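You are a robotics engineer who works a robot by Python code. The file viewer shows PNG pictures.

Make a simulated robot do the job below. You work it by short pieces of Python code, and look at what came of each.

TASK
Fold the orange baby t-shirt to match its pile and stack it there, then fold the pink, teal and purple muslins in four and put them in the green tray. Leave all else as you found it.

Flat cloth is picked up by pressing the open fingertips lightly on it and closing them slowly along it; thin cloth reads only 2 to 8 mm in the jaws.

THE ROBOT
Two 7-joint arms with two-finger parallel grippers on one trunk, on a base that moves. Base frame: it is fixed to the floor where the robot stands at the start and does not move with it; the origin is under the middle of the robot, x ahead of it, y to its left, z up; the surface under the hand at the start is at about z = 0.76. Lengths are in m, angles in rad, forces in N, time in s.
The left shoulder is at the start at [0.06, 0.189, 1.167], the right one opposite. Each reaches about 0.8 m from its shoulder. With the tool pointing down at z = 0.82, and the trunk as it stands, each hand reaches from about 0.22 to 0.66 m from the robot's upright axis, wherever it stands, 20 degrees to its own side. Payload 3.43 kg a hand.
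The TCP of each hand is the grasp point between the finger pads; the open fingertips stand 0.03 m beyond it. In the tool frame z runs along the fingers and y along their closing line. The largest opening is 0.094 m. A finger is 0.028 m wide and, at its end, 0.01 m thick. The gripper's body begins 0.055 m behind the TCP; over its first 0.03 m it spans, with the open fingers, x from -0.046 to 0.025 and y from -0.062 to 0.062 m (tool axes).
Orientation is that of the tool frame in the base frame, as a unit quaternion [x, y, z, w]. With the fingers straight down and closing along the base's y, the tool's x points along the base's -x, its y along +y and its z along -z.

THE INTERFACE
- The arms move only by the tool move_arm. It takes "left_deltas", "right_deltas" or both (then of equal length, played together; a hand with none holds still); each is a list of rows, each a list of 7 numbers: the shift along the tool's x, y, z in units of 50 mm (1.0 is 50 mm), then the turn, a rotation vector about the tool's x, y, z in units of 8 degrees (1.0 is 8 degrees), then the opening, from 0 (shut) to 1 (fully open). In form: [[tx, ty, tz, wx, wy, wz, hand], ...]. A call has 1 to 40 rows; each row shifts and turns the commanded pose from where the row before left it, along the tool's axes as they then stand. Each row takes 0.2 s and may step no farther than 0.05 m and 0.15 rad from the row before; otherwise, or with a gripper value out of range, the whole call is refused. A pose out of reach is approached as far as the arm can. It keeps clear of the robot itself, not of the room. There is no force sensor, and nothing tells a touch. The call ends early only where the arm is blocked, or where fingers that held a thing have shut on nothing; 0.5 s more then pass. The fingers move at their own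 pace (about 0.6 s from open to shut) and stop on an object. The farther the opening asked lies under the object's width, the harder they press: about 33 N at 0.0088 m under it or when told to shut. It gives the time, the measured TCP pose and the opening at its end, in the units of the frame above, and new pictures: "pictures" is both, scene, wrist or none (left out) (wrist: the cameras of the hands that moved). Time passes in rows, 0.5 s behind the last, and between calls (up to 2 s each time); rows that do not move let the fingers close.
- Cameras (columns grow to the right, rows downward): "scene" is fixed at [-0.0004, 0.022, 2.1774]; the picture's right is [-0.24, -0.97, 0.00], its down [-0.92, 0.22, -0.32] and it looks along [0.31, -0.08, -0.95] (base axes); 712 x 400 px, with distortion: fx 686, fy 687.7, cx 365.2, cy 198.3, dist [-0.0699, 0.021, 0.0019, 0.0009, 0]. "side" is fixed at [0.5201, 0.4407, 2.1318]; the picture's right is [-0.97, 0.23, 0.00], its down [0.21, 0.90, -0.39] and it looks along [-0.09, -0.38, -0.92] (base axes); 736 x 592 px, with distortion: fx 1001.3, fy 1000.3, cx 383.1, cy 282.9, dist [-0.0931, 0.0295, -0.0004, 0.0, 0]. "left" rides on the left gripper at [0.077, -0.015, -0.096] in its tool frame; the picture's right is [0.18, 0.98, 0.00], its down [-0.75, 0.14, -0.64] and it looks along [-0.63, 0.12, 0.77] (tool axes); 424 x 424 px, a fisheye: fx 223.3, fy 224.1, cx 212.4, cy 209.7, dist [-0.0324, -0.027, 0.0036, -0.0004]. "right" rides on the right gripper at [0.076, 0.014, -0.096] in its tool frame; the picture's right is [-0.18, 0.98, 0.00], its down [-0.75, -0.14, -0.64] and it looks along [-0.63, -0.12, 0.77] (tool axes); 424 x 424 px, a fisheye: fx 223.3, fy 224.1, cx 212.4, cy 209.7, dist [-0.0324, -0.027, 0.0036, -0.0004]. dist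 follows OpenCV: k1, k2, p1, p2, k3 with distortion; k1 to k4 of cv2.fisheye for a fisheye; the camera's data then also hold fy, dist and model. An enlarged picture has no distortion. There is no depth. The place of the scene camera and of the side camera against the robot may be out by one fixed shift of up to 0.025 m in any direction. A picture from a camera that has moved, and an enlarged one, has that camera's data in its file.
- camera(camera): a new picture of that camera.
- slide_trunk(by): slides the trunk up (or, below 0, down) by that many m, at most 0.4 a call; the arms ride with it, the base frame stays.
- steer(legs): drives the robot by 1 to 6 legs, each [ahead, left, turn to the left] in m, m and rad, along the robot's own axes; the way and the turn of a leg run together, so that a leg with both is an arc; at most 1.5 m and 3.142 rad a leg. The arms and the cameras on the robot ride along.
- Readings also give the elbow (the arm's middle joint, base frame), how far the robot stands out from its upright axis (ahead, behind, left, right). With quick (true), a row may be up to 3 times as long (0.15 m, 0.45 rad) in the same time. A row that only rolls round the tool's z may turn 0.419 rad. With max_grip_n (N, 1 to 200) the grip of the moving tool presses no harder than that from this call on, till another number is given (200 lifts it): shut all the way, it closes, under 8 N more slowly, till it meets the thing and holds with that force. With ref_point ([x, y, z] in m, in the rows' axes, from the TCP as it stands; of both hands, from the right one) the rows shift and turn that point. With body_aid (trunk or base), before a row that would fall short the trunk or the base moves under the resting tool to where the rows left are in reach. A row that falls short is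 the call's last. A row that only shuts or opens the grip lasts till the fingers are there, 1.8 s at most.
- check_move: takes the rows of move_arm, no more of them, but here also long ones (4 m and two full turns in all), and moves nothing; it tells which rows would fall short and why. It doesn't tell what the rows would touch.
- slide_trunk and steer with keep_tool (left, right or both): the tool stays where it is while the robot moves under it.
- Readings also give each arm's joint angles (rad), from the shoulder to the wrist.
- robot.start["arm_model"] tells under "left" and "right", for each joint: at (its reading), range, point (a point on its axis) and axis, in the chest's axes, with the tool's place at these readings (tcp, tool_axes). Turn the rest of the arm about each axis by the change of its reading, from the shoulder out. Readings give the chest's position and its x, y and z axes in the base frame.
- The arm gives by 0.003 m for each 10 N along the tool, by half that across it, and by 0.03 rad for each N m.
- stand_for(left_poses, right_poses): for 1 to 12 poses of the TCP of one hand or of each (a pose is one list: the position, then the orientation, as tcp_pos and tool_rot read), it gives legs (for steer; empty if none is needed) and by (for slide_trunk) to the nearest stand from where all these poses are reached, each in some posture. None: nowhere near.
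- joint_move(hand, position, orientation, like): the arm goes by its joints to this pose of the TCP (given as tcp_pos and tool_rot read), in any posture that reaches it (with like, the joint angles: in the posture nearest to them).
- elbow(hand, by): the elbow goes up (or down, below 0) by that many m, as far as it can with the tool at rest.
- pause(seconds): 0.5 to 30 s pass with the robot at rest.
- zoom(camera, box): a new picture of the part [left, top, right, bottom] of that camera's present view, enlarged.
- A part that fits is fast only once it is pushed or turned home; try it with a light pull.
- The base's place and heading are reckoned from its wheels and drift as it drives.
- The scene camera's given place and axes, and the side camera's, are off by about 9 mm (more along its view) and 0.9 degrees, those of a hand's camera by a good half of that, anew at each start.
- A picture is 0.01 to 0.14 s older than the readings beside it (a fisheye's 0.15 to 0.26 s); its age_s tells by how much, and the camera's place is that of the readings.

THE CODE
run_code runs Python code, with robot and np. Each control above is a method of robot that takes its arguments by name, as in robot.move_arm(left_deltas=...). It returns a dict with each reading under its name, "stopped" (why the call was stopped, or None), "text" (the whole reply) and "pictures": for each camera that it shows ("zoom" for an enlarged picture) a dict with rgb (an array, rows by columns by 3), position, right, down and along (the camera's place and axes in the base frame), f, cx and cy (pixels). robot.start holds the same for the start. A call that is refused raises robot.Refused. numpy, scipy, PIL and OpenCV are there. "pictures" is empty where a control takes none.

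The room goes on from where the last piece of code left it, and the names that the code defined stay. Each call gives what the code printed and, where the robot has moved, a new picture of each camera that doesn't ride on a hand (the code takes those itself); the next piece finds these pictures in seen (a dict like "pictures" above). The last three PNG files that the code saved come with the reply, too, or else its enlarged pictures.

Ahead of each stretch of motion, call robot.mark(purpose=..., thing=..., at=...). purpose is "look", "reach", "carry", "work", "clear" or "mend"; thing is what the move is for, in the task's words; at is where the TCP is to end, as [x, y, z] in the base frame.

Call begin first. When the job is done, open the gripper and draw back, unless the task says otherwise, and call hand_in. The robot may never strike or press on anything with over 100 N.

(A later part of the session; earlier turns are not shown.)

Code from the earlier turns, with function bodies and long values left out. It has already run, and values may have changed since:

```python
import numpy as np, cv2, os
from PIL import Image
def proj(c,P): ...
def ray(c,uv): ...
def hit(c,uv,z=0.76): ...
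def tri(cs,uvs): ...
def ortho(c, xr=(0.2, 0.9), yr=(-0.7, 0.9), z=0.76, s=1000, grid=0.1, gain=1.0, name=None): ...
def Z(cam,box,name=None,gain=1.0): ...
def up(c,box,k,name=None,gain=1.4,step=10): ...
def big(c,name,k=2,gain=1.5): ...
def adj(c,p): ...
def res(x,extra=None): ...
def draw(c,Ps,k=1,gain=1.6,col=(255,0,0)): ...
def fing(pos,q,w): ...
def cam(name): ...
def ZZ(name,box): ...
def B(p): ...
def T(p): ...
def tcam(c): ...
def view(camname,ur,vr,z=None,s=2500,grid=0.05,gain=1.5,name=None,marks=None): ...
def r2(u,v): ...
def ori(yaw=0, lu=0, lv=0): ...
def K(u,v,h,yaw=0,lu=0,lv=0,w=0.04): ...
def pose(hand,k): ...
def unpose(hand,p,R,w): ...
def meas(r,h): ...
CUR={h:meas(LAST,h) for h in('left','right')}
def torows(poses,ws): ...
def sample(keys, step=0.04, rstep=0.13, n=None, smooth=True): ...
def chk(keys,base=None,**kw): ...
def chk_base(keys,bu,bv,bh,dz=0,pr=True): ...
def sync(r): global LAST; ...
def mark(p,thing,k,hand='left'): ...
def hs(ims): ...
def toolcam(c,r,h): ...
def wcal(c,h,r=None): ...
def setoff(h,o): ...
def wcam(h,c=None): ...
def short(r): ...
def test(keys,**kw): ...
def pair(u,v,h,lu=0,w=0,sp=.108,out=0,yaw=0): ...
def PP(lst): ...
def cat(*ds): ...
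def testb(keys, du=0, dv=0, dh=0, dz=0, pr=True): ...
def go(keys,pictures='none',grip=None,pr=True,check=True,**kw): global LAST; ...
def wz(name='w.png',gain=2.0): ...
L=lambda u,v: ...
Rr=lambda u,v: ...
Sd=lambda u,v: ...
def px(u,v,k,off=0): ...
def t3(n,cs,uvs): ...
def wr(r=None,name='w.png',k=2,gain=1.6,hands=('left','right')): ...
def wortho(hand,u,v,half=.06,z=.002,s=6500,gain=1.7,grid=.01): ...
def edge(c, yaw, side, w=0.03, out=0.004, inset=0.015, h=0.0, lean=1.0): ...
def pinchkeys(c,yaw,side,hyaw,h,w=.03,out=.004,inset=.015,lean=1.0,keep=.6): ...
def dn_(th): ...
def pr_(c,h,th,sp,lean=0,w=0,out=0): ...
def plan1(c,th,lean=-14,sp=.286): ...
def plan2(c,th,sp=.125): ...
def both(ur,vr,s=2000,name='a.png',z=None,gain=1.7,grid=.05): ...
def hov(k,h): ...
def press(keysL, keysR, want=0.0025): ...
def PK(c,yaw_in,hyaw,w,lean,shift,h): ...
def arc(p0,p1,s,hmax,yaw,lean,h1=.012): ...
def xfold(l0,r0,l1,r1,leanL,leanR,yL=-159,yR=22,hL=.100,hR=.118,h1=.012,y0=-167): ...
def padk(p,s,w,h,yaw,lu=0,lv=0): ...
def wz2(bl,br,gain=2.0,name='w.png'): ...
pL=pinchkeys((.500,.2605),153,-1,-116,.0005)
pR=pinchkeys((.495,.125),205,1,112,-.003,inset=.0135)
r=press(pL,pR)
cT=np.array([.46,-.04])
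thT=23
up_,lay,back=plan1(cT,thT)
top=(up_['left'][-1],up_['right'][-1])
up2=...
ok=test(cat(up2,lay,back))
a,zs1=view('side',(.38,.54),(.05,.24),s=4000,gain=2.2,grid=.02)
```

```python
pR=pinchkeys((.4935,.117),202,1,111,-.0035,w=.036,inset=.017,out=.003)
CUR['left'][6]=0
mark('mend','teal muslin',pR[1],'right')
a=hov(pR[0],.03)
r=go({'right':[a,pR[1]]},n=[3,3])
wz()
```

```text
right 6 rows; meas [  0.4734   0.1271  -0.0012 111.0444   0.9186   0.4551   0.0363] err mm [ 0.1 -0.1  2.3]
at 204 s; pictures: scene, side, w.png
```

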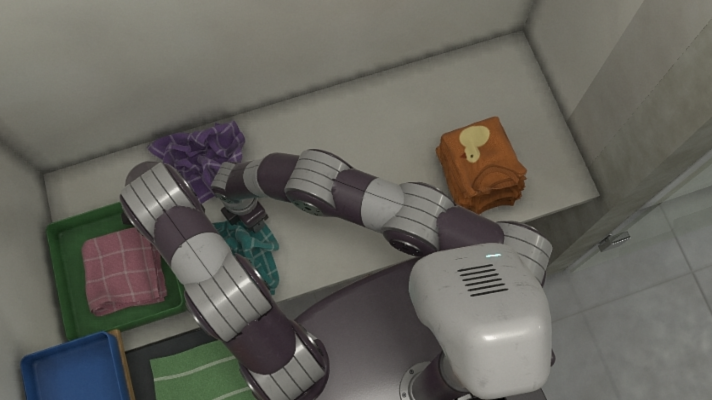

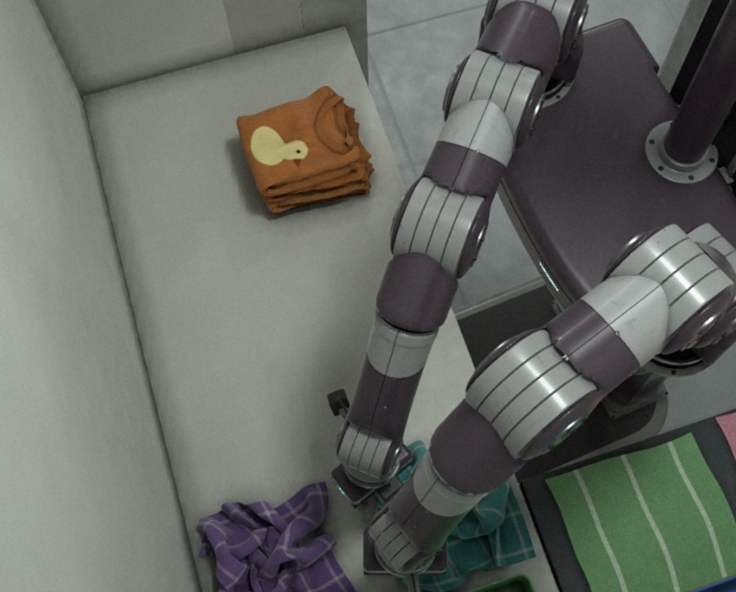

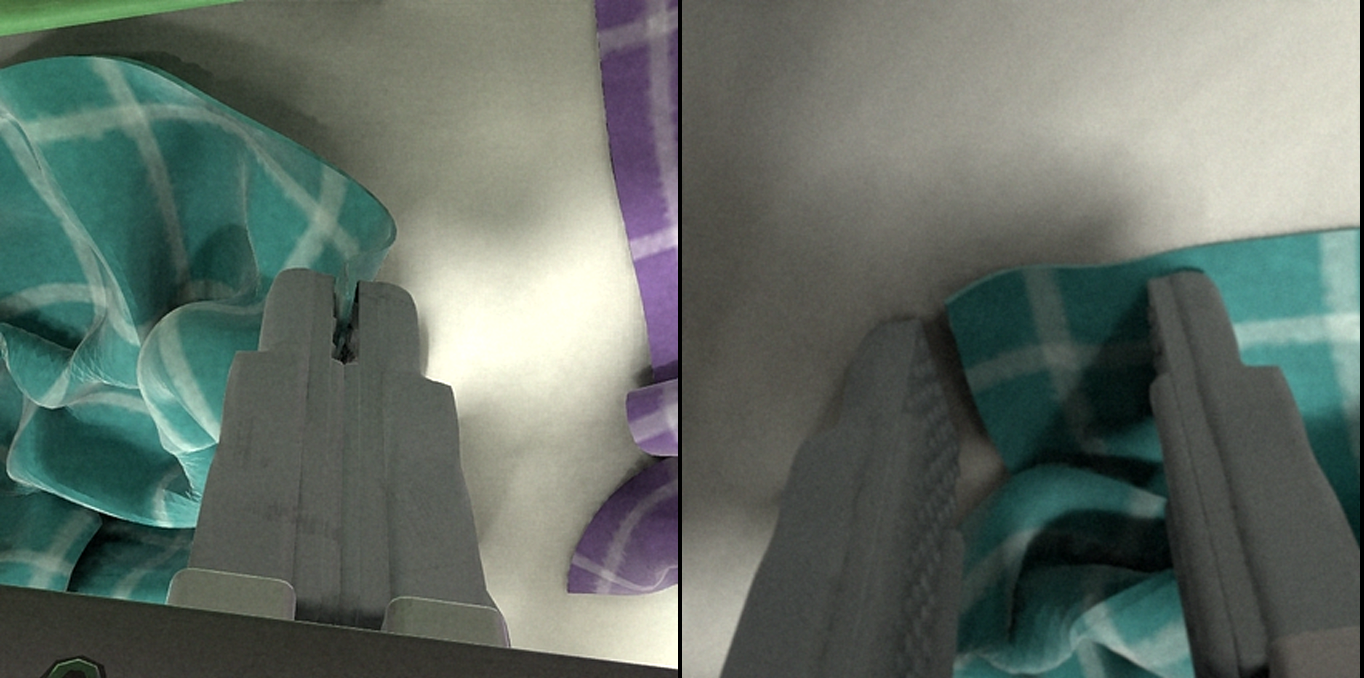

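```python
sh=np.array([.375,-.927])
a=pR[1].copy();a[:2]+=.007*sh;a[6]=.034
b=pR[2].copy();b[:2]+=.008*sh
r=go({'right':[a,b,b]},n=[2,6,1],smooth=False)
print(r['left_grip_width'],r['right_grip_width'])
wz()
```

```text
right 9 rows; meas [  0.4666   0.1161  -0.0007 110.7892   0.7588   0.431    0.0023] err mm [0.4 0.5 2.8]
0.0023 0.0023
at 206 s; pictures: scene, side, w.png
```

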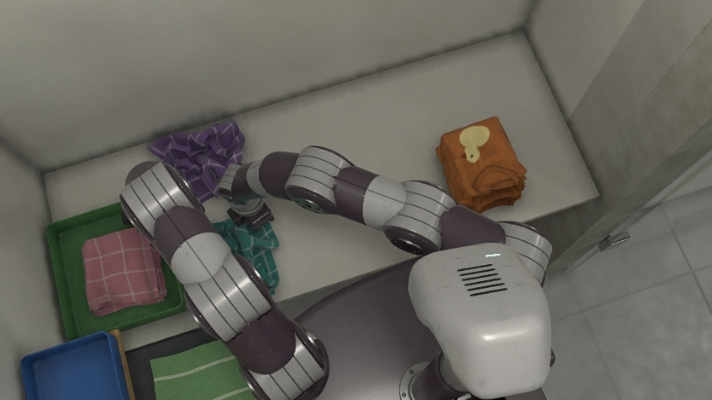

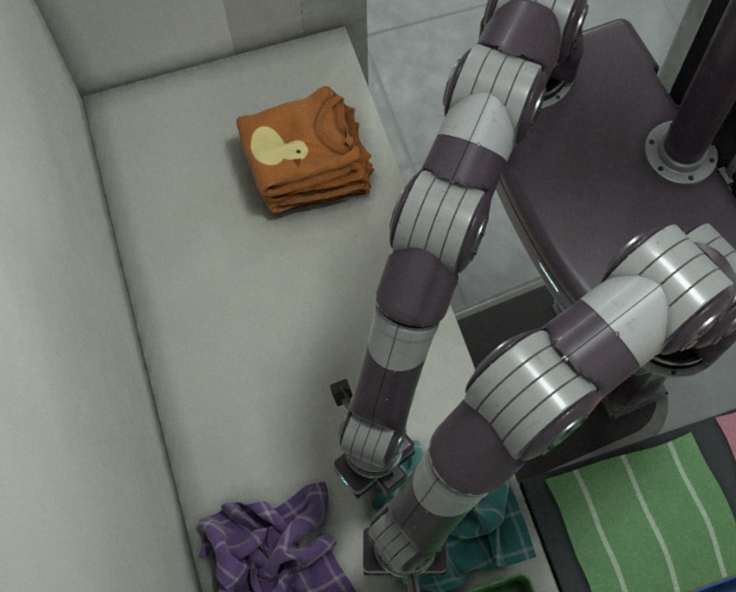

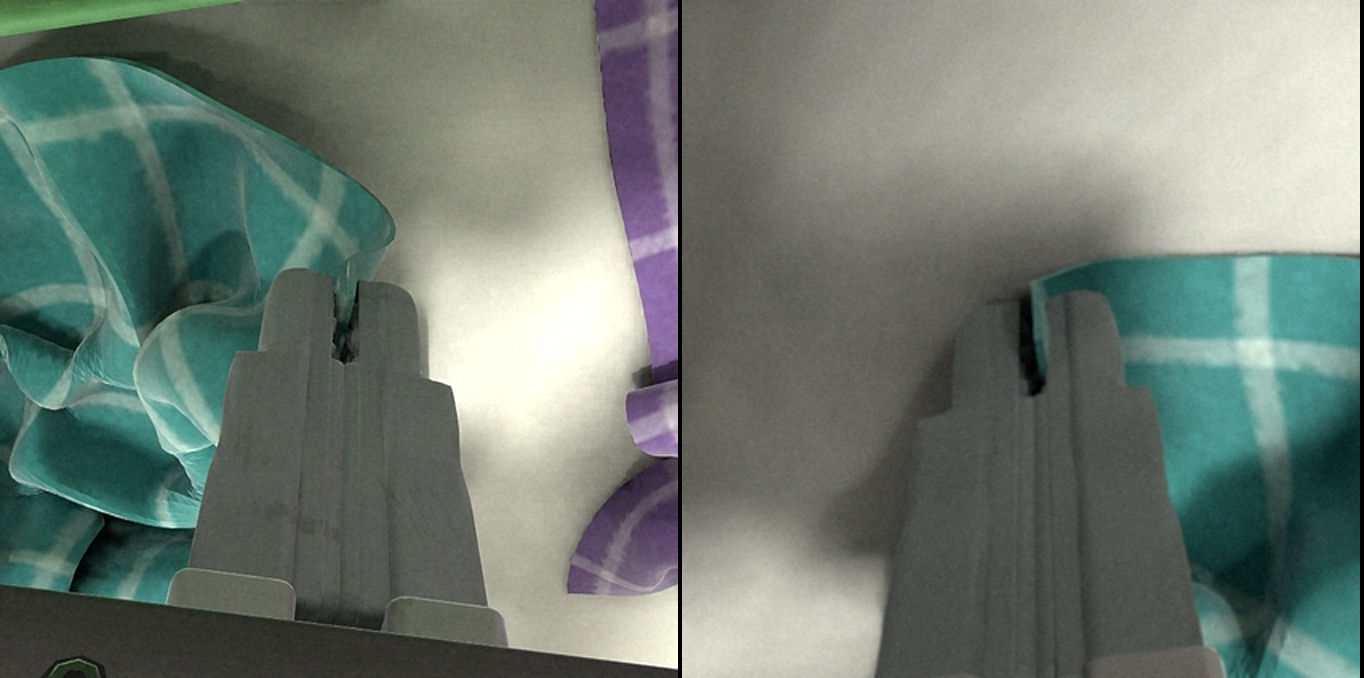

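```python
up_,lay,back=plan1(cT,thT,sp=.281)
top=(up_['left'][-1],up_['right'][-1])
up2={'left':[K(.470,.245,.085,-104,0,0,0),K(.465,.21,.16,-92,-4,-2,0),K(.472,.155,.25,-75,-10,-4,0),top[0]],
     'right':[K(.470,.095,.06,110,0,0,0),K(.495,-.005,.16,107,-4,-2,0),K(.555,-.10,.25,110,-10,-4,0),top[1]]}
mark('work','teal muslin',top[0])
r=go(up2,step=.035,pictures='wrist');print(r['left_grip_width'],r['right_grip_width'])
wr(r)
Image.fromarray(big(Z('side',[130,230,480,540]),None,1.5,2.2)).save('d.png')
```

```text
left 15 rows; meas [  0.4818   0.1211   0.3122 -67.1671 -12.7095  -5.506    0.0023] err mm [-1.5 -1.4  0.2]
right 15 rows; meas [  0.5928  -0.1378   0.3122 112.9319 -12.8959  -5.3838   0.0023] err mm [-0.3 -1.7  0.2]
0.0023 0.0023
at 212 s; pictures: scene, side, w.png, d.png
```

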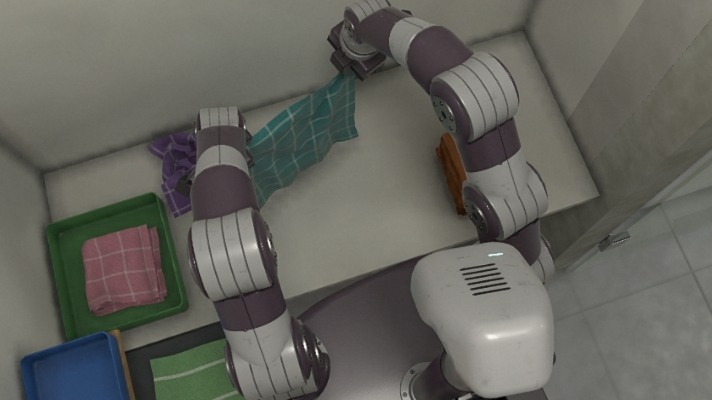

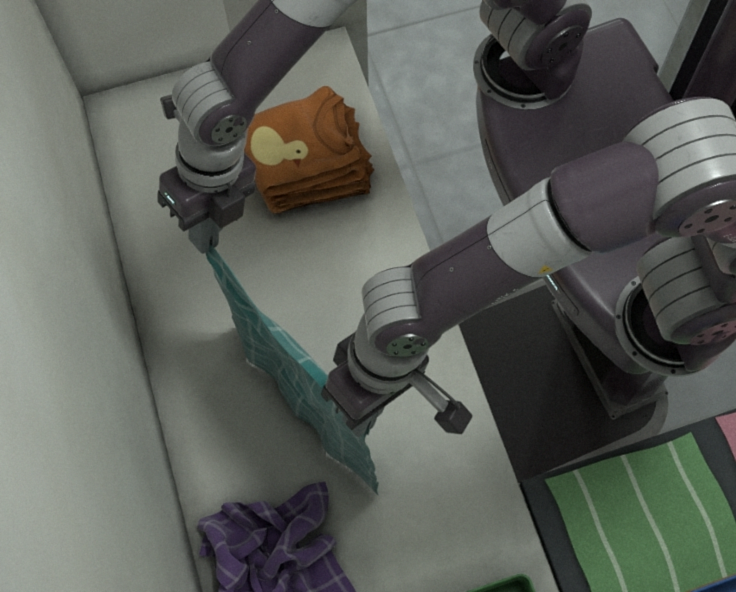

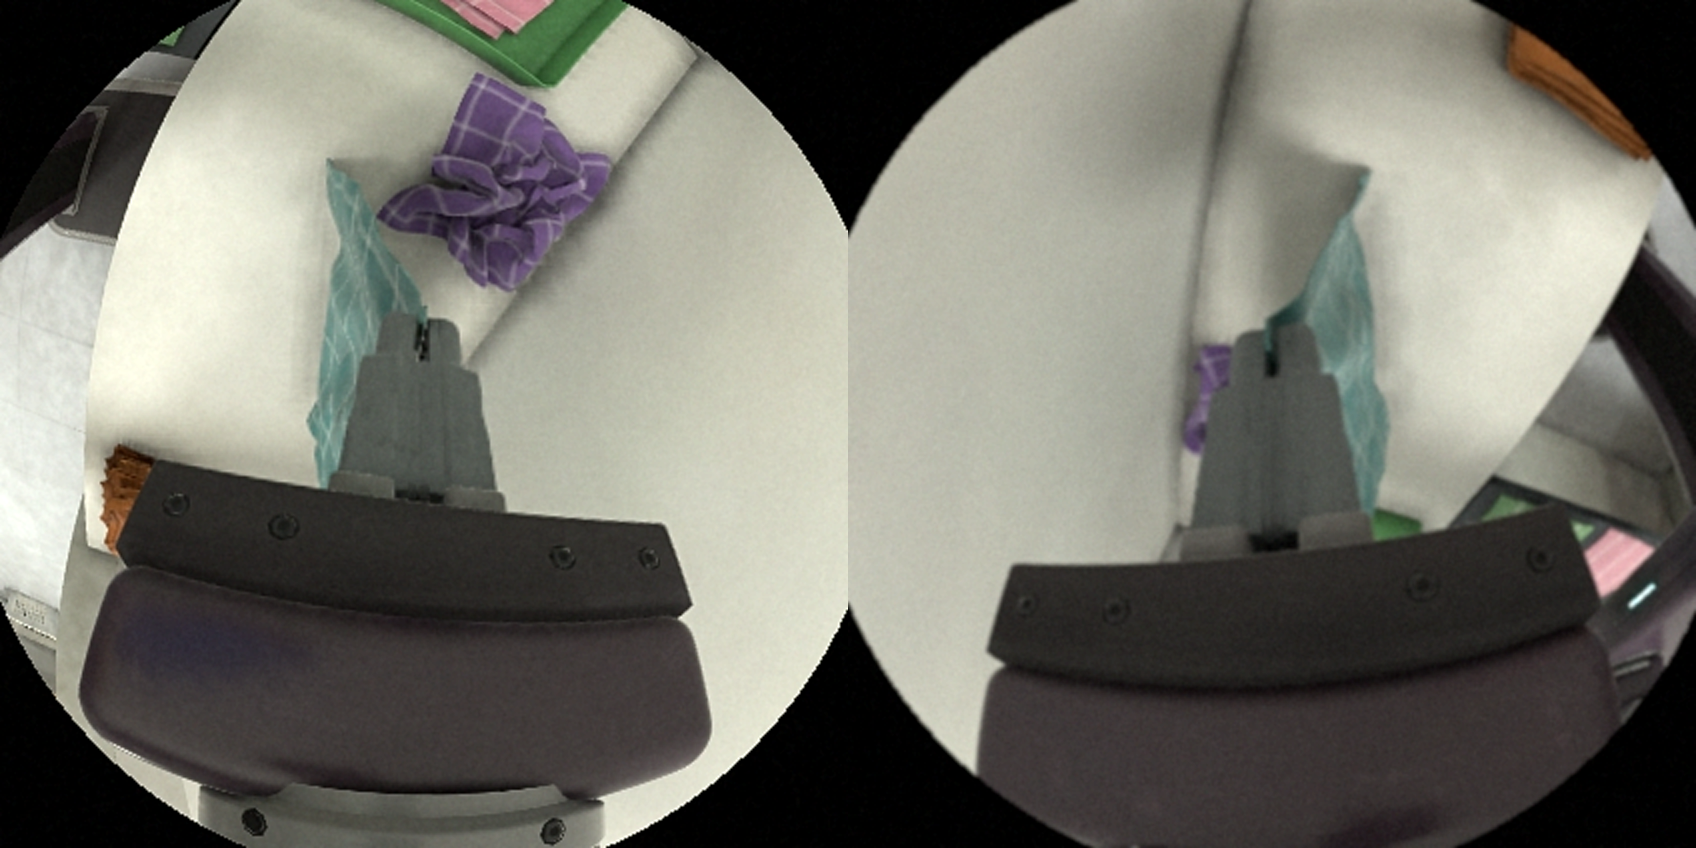

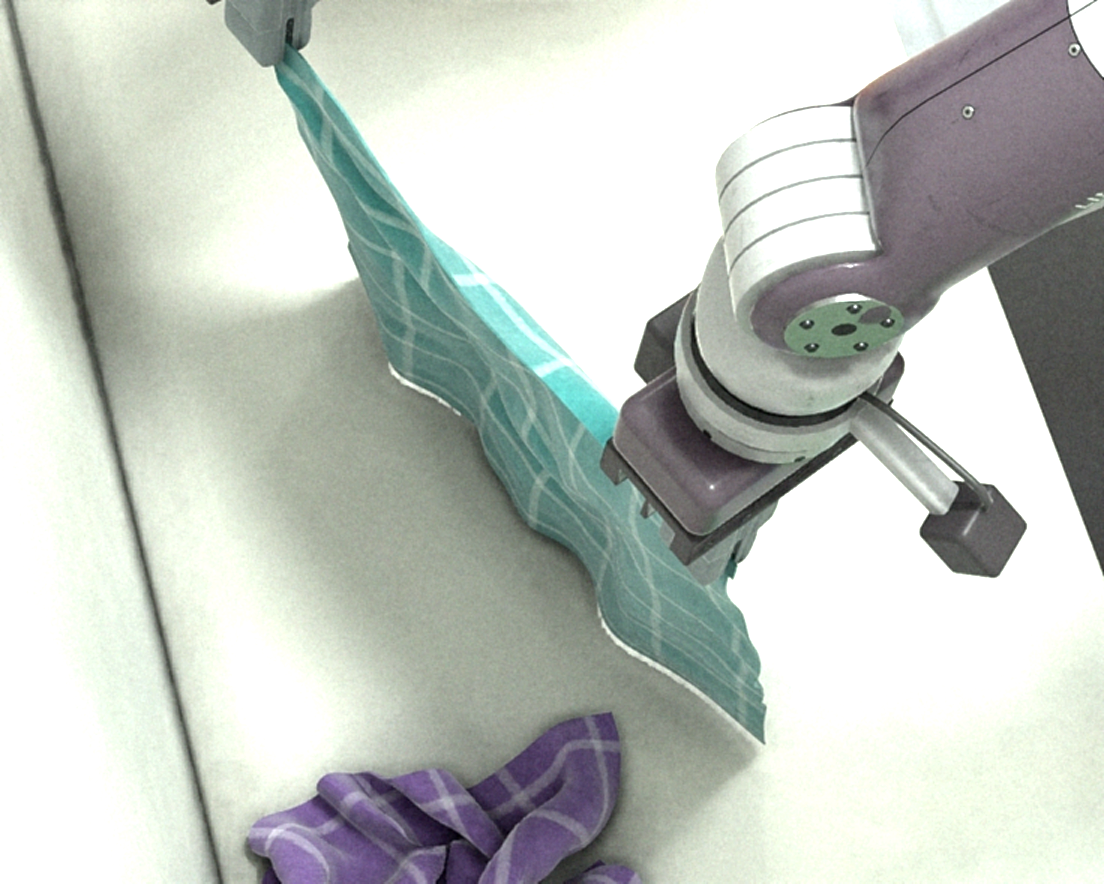

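```python
mark('work','teal muslin',lay['left'][-1])
r=go(lay,step=.025,pictures='wrist')
wr(r);both((.30,.68),(-.25,.20),s=1700)
```

```text
left 12 rows; meas [  0.3251   0.0551   0.1256 -67.2061  -0.2774   0.2031   0.0023] err mm [-1.7 -1.   0.6]
right 12 rows; meas [  0.4354  -0.2039   0.1251 112.9511  -0.3627  -0.3026   0.0023] err mm [-1.2 -1.4  0.1]
at 216 s; pictures: scene, side, w.png, a.png
```

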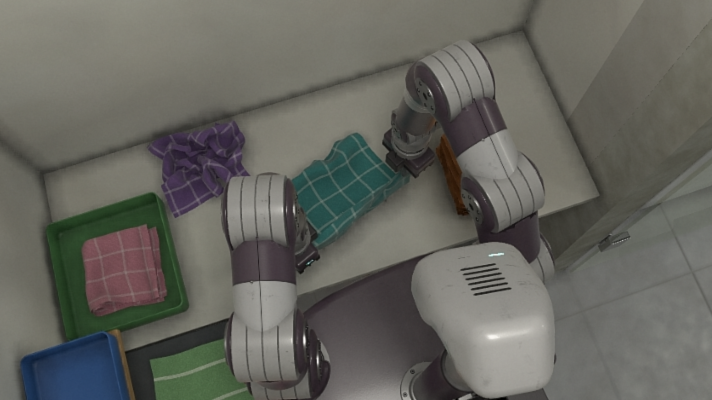

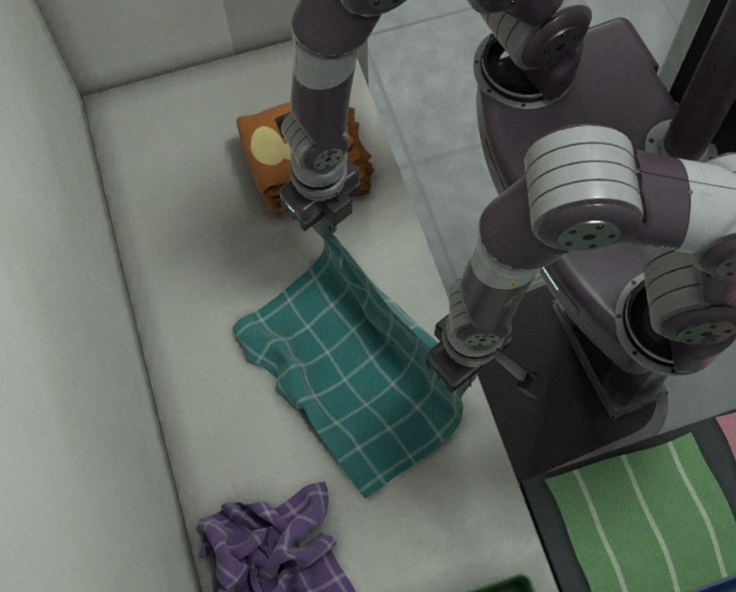

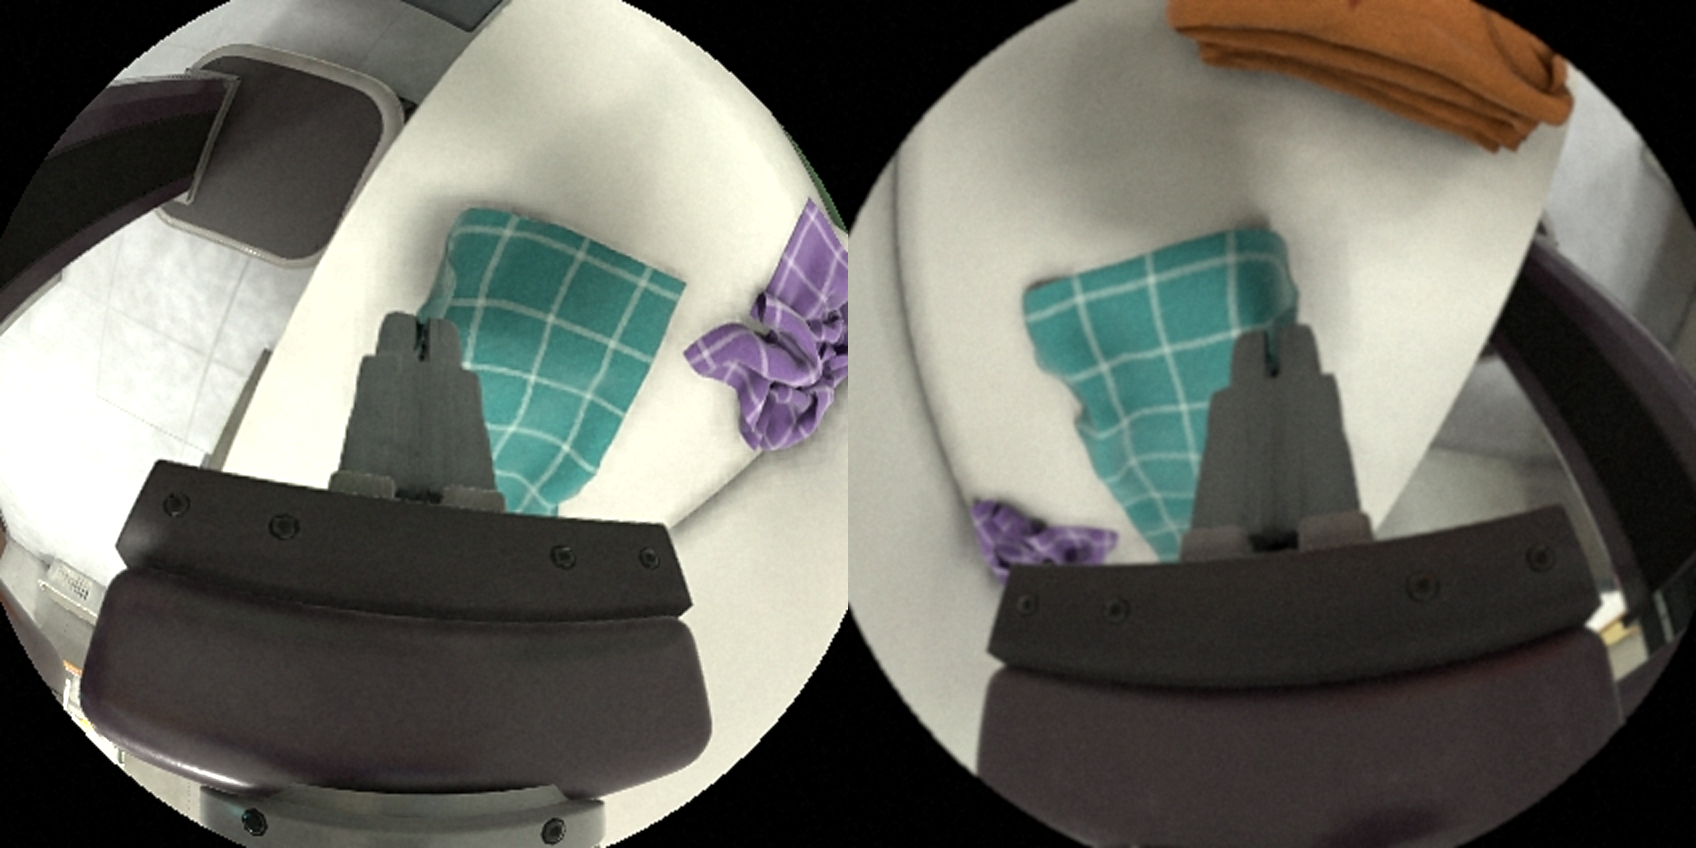

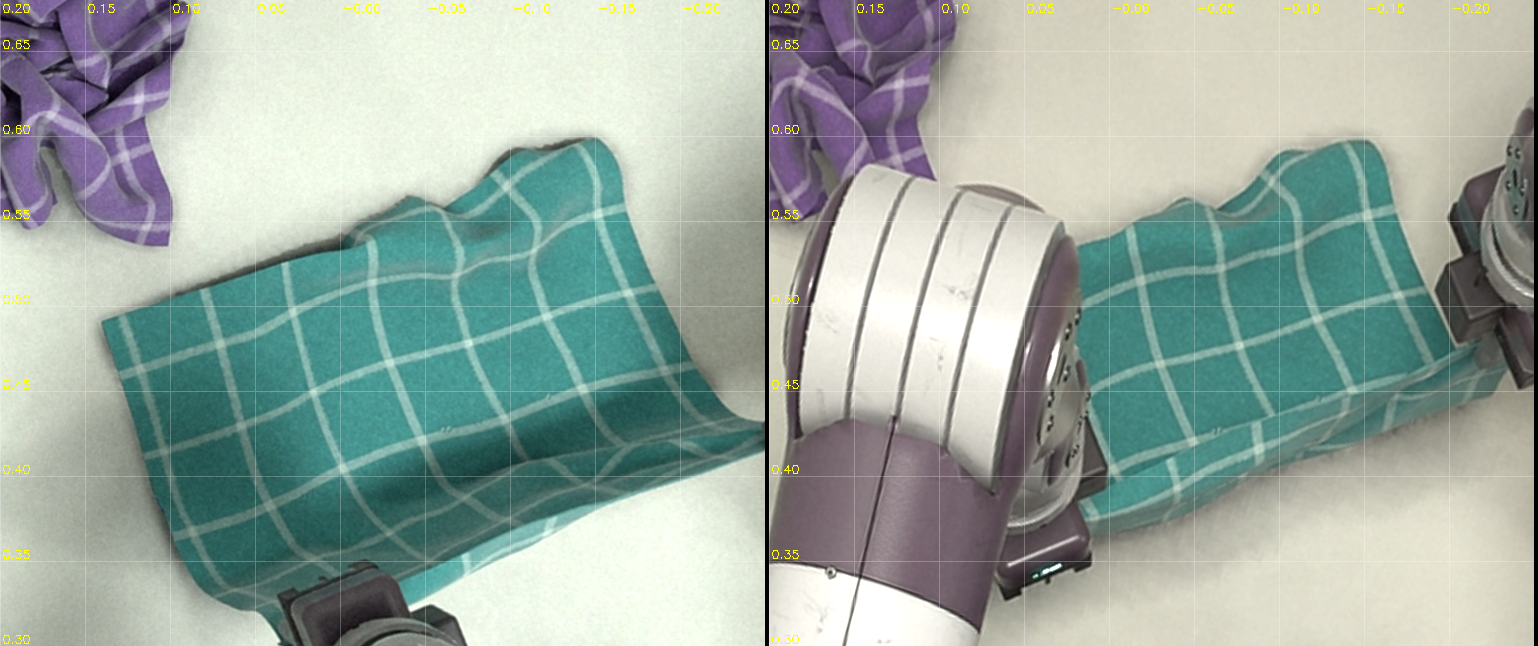

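```python
a,zs1=view('side',(.47,.63),(-.21,.03),s=4000,gain=2.2,grid=.02)
b,zs2=view('scene',(.47,.63),(-.21,.03),s=4000,gain=2.0,grid=.02)
Image.fromarray(hs([a,b])).save('a.png')
Image.fromarray(hs([big(Z('right',[70,120,170,260]),None,2,1.8),big(Z('left',[240,130,360,270]),None,2,1.8)])).save('w.png')
```

```text
at 216 s; pictures: a.png, w.png
```

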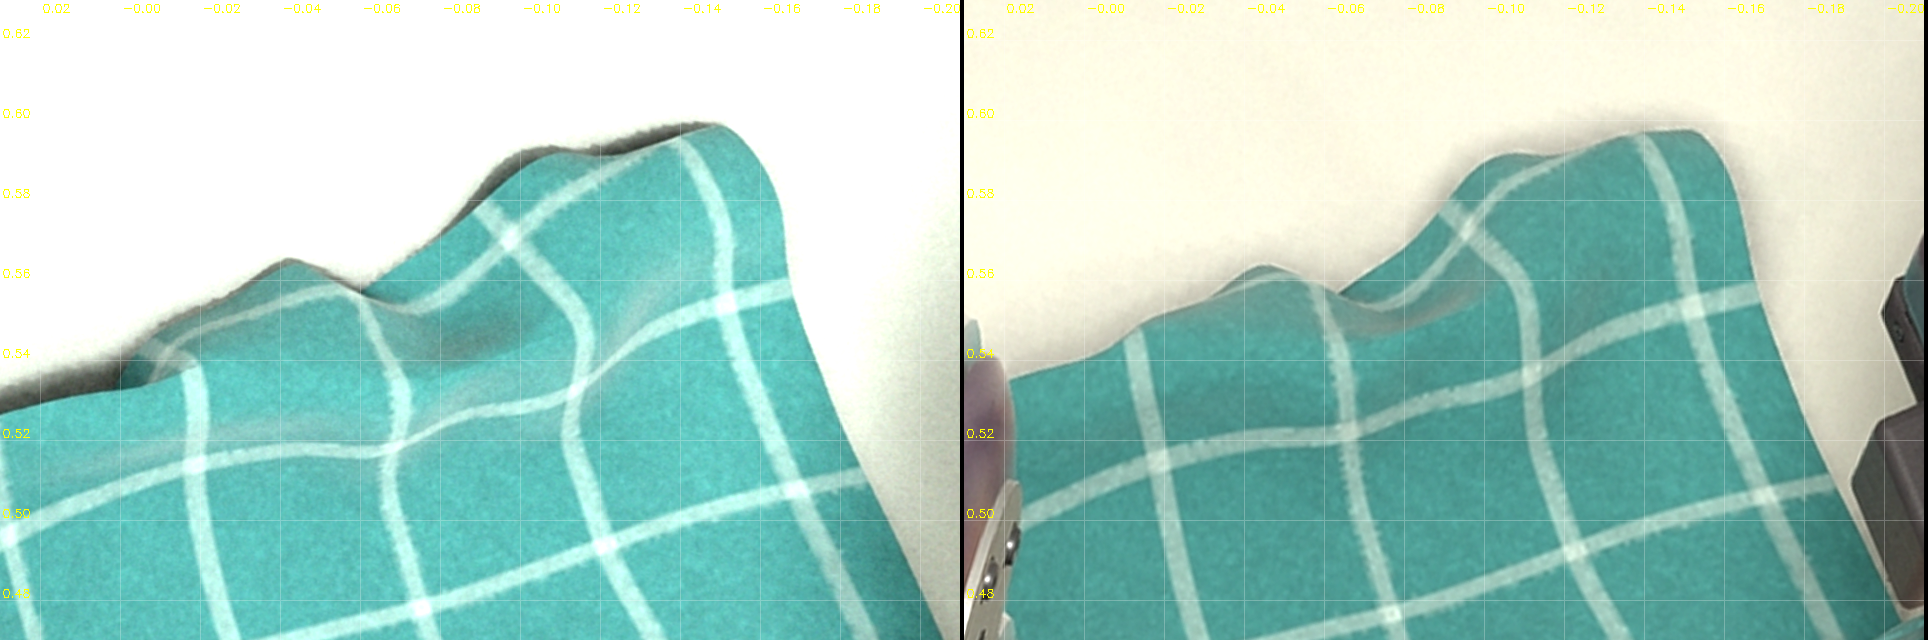

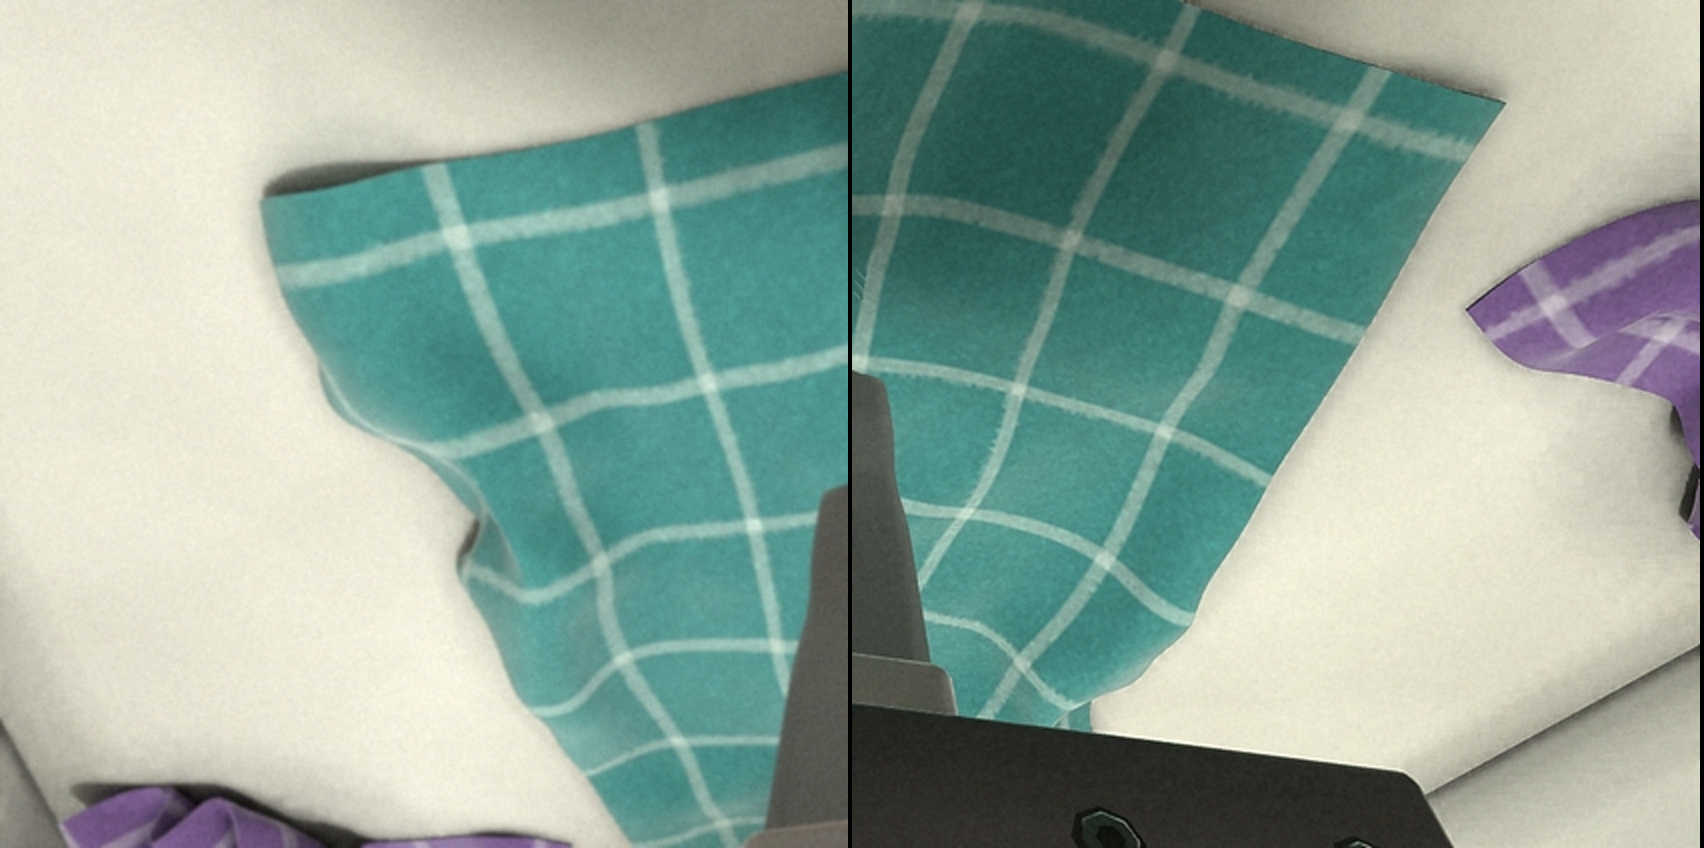

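```python
sp=.281
def ln(x,h,lean,c=cT,th=thT,sp=.281): 
    d,n=dn_(th);return pr_(np.array(c)+x*d,h,th,sp,lean)
for L in(-18,-22,-26):
    up3=PP([ln(-.02,.21,-5),ln(.06,.295,L*.7),ln(.112,.338,L)])
    lay2=PP([ln(.073,.316,L*.85),ln(.033,.29,L*.6),ln(-.002,.255,L*.4),ln(-.035,.22,L*.2),ln(-.06,.18,0),ln(-.078,.135,0)])
    ok=test(cat(up3,lay2),step=.05);print(L,ok)
    if ok: break
if ok:
    mark('mend','teal muslin',up3['left'][-1])
    r=go(up3,step=.035,pictures='wrist')
    wr(r)
    Image.fromarray(big(Z('side',[170,280,420,520]),None,1.5,2.2)).save('d.png')
```

```text
-18 True
left 10 rows; meas [  0.5065   0.1318   0.3378 -67.1076 -16.4635  -6.9271   0.0023] err mm [-1.7 -1.3 -0.2]
right 10 rows; meas [  0.6172  -0.1278   0.338  112.7929 -16.3691  -6.9776   0.0023] err mm [-0.8 -2.2  0. ]
at 220 s; pictures: scene, side, w.png, d.png
```

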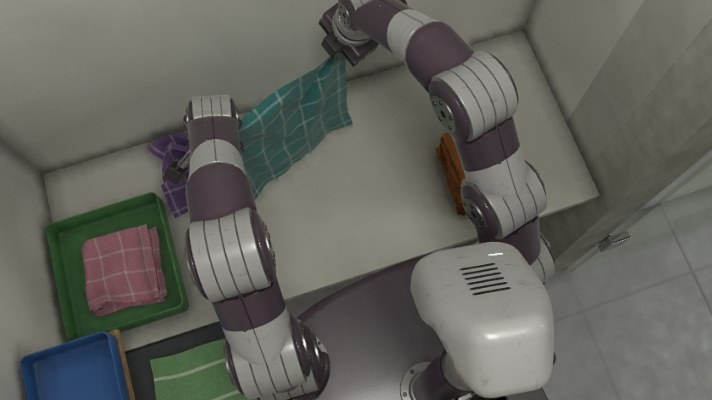

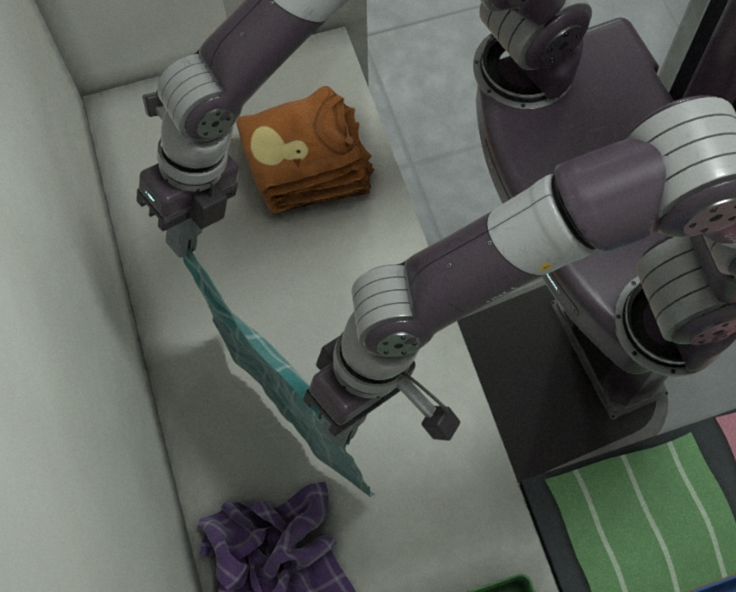

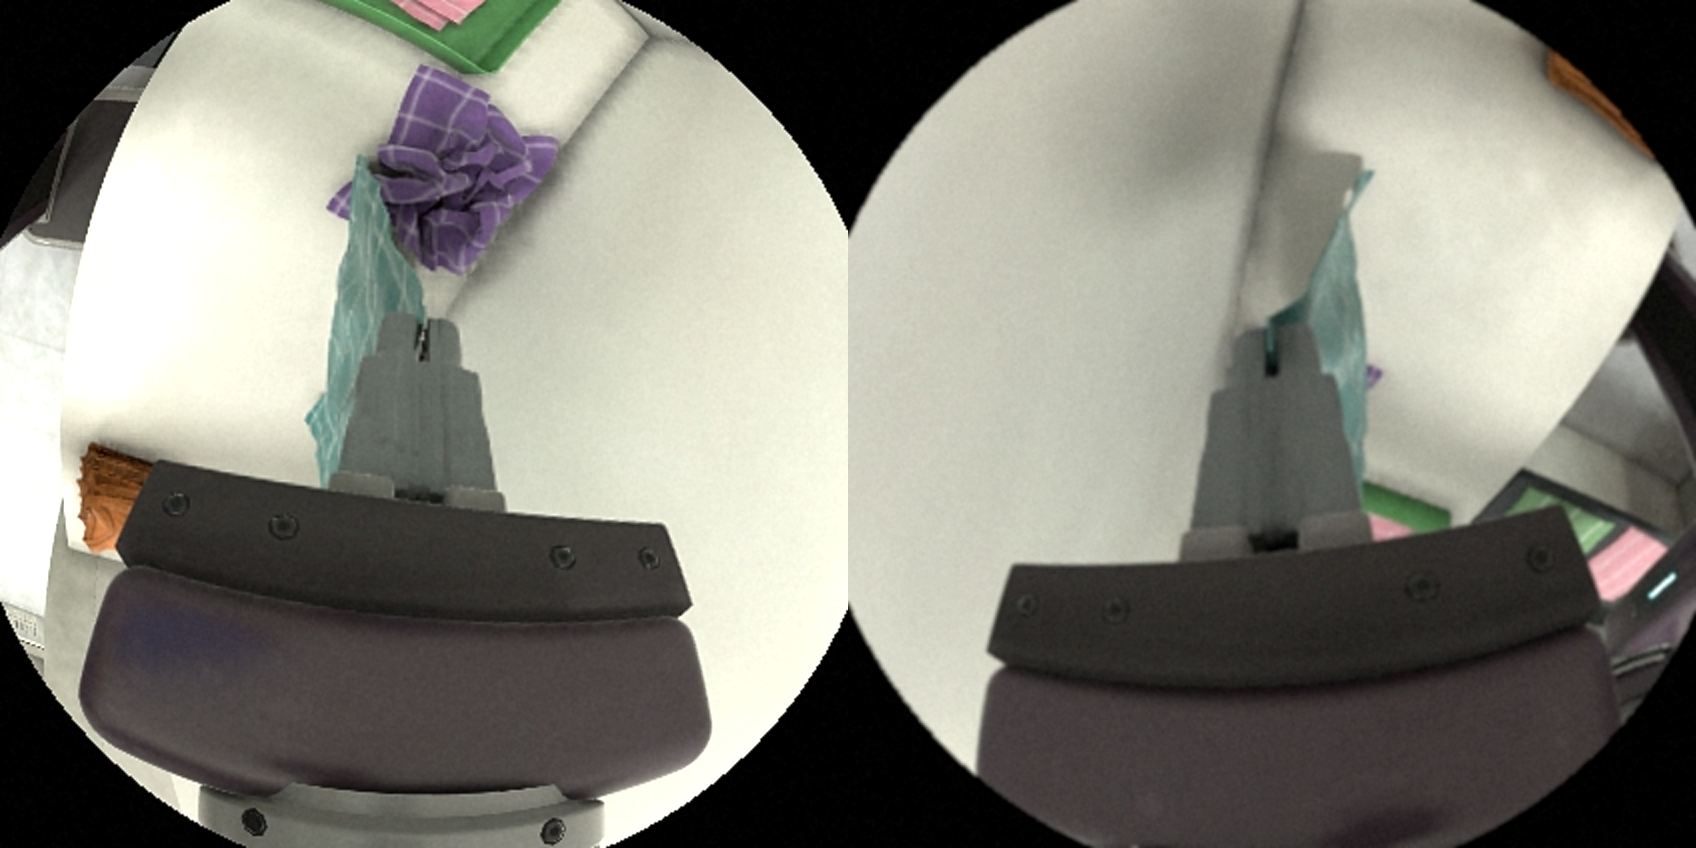

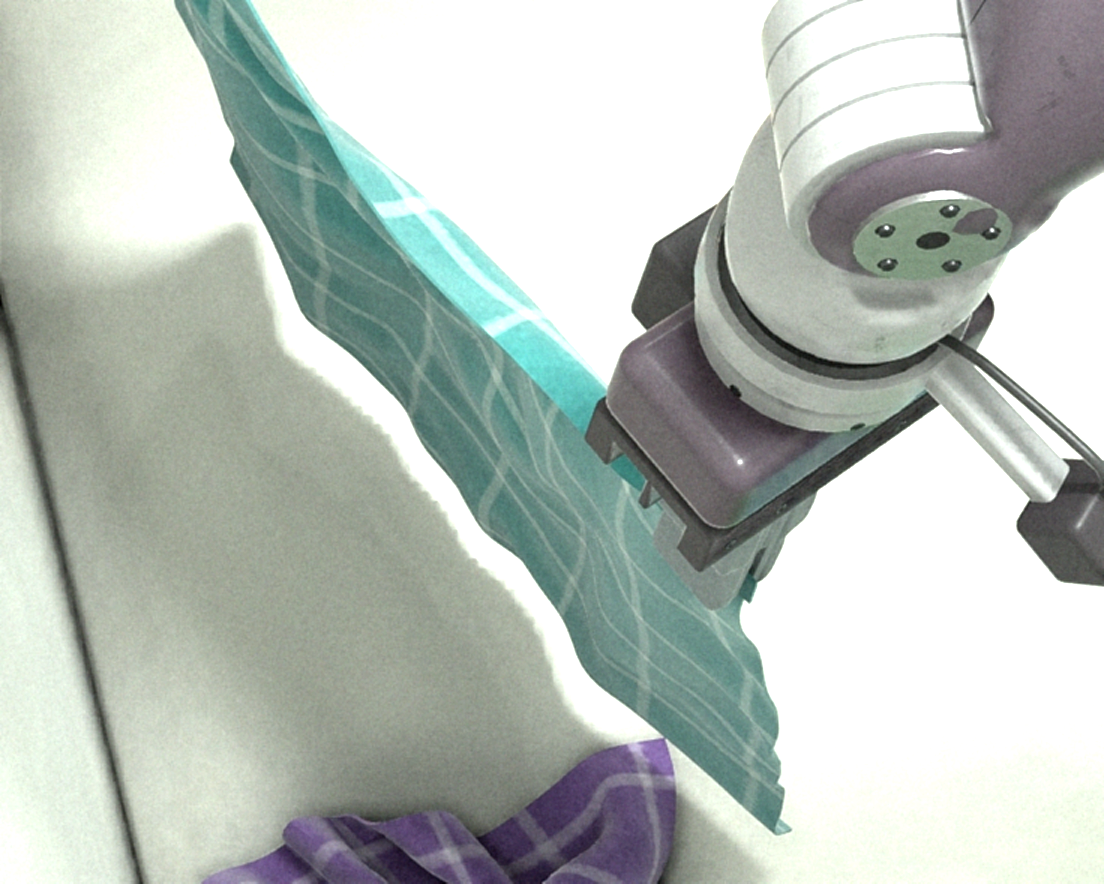

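```python
zs=ZZ('side',[170,280,420,520]);zc=ZZ('scene',[225,70,395,215])
Image.fromarray(big(zc,None,1.8,2)).save('d.png')
zl,zr=wz2([140,60,240,160],[210,60,310,160])
t3('left bottom',[zs,zl],[(789/1.5,830/1.5),((180.5-140)*4.24,(77.5-60)*4.24)])
t3('right bottom',[zs,zr],[(231/1.5,158/1.5),((262.5-210)*4.24,(85.5-60)*4.24)])
```

```text
left bottom [0.5005 0.1744 0.115 ] [0.0076 0.0076]
right bottom [ 0.6236 -0.1601  0.0306] [0.0059 0.0059]
at 222 s; pictures: d.png, w.png
```

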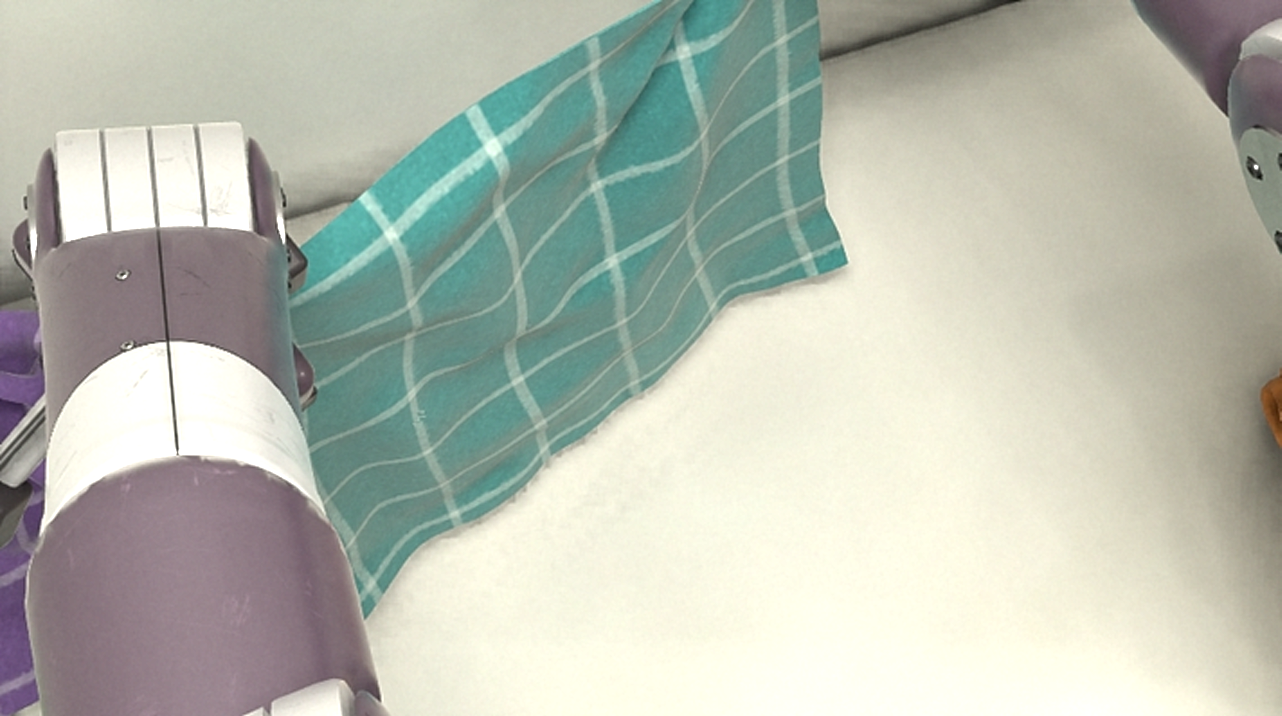

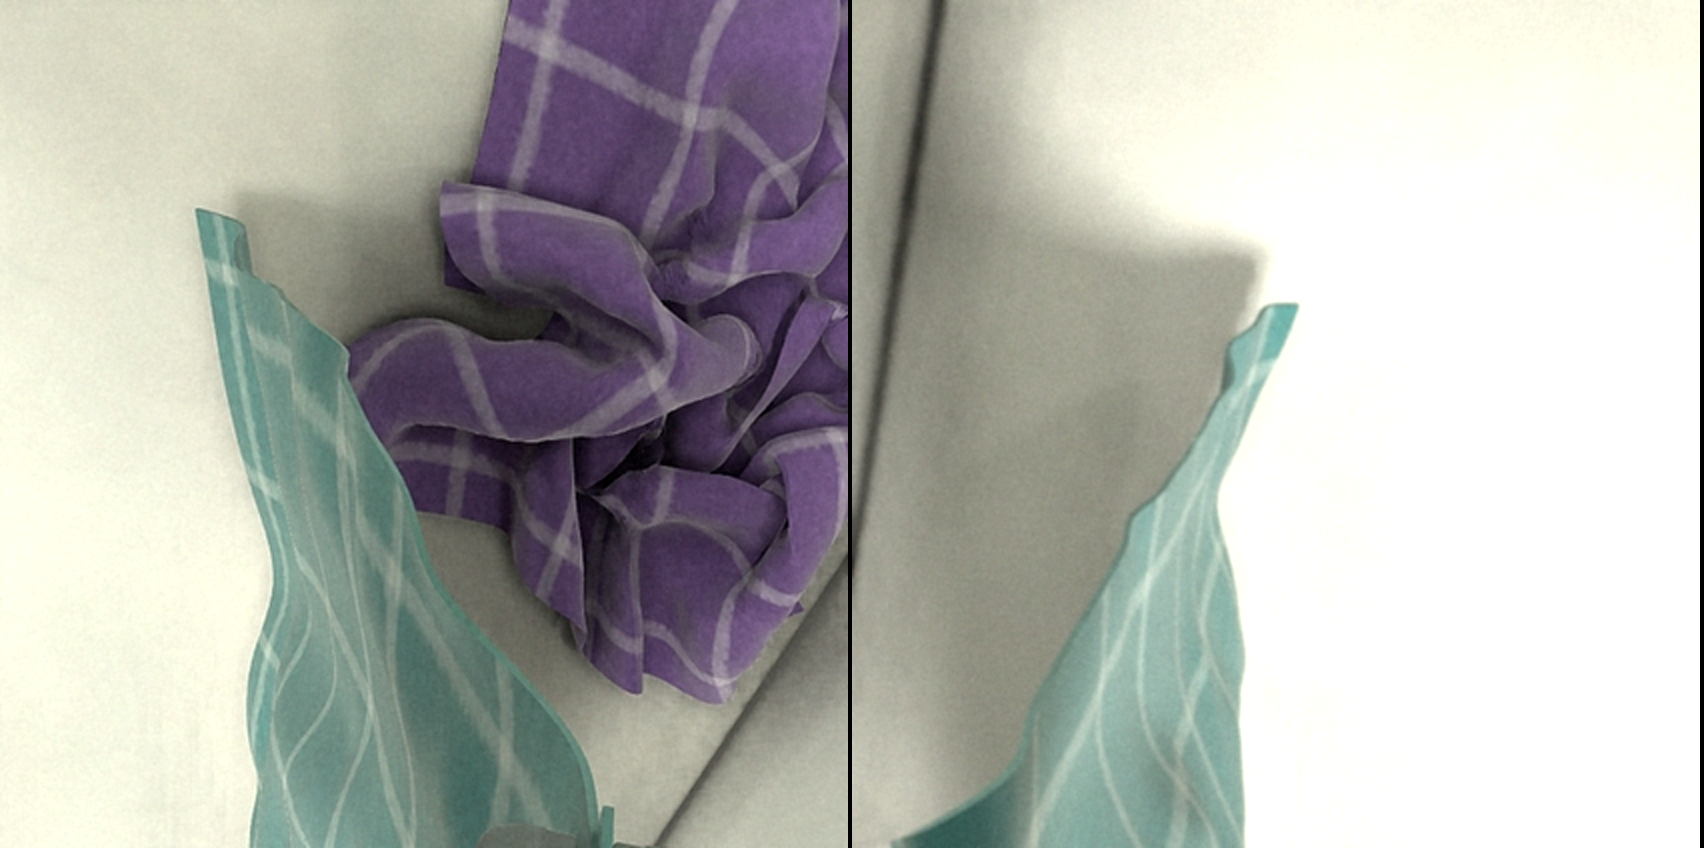

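```python
def rev(c,th,sp=.281,le=-10):
    f=lambda x,h,l:ln(x,h,l,c,th,sp)
    return PP([f(0,.345,-6),f(-.075,.328,0)]),PP([f(-.075,.305,0),f(-.035,.265,0),f(.03,.20,0),f(.082,.135,0)]),PP([f(.03,.098,le*.3),f(-.03,.047,le*.7),f(-.056,.012,le)])
def xplan(c,th):
    d,n=dn_(th);c=np.array(c)
    f=lambda s,h,l,w=0:(K(*(c+.062*d+s*n),h,th-180,*(l*n),w),K(*(c-.06*d+s*n),h,th,*(l*n*.6),w))
    return PP([f(-.14,.05,0),f(-.135,.002,-6),f(0,.115,0),f(.125,.012,4),f(.17,.01,0)])
for c,th in[((.475,-.06),23),((.475,-.045),23),((.47,-.045),27),((.48,-.05),18)]:
    print(c,th,test(cat(*rev(c,th))))
    kk=xplan(c,th)
    pre=PP([(K(.45,.05,.1,th-130),K(.45,-.18,.1,th+50))])
    testb(cat(pre,kk))
```

```text
(0.475, -0.06) 23 True
(0, 0, 0, 0) left hand would fall short: row 3 (row 3: joint 6 at its end (1 is at the shoulder); short by 0.024 m and 0.052 rad
(0.475, -0.045) 23 True
(0, 0, 0, 0) left hand would fall short: row 3 (row 3: joint 6 at its end (1 is at the shoulder); short by 0.012 m and 0.035 rad
(0.47, -0.045) 27 True
(0, 0, 0, 0) left hand would fall short: row 3 (row 3: joint 6 at its end (1 is at the shoulder); short by 0.011 m and 0.017 rad
(0.48, -0.05) 18 True
(0, 0, 0, 0) left hand would fall short: row 3 (row 3: joint 6 at its end (1 is at the shoulder); short by 0.012 m and 0.035 rad
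at 222 s; pictures: scene, side
```

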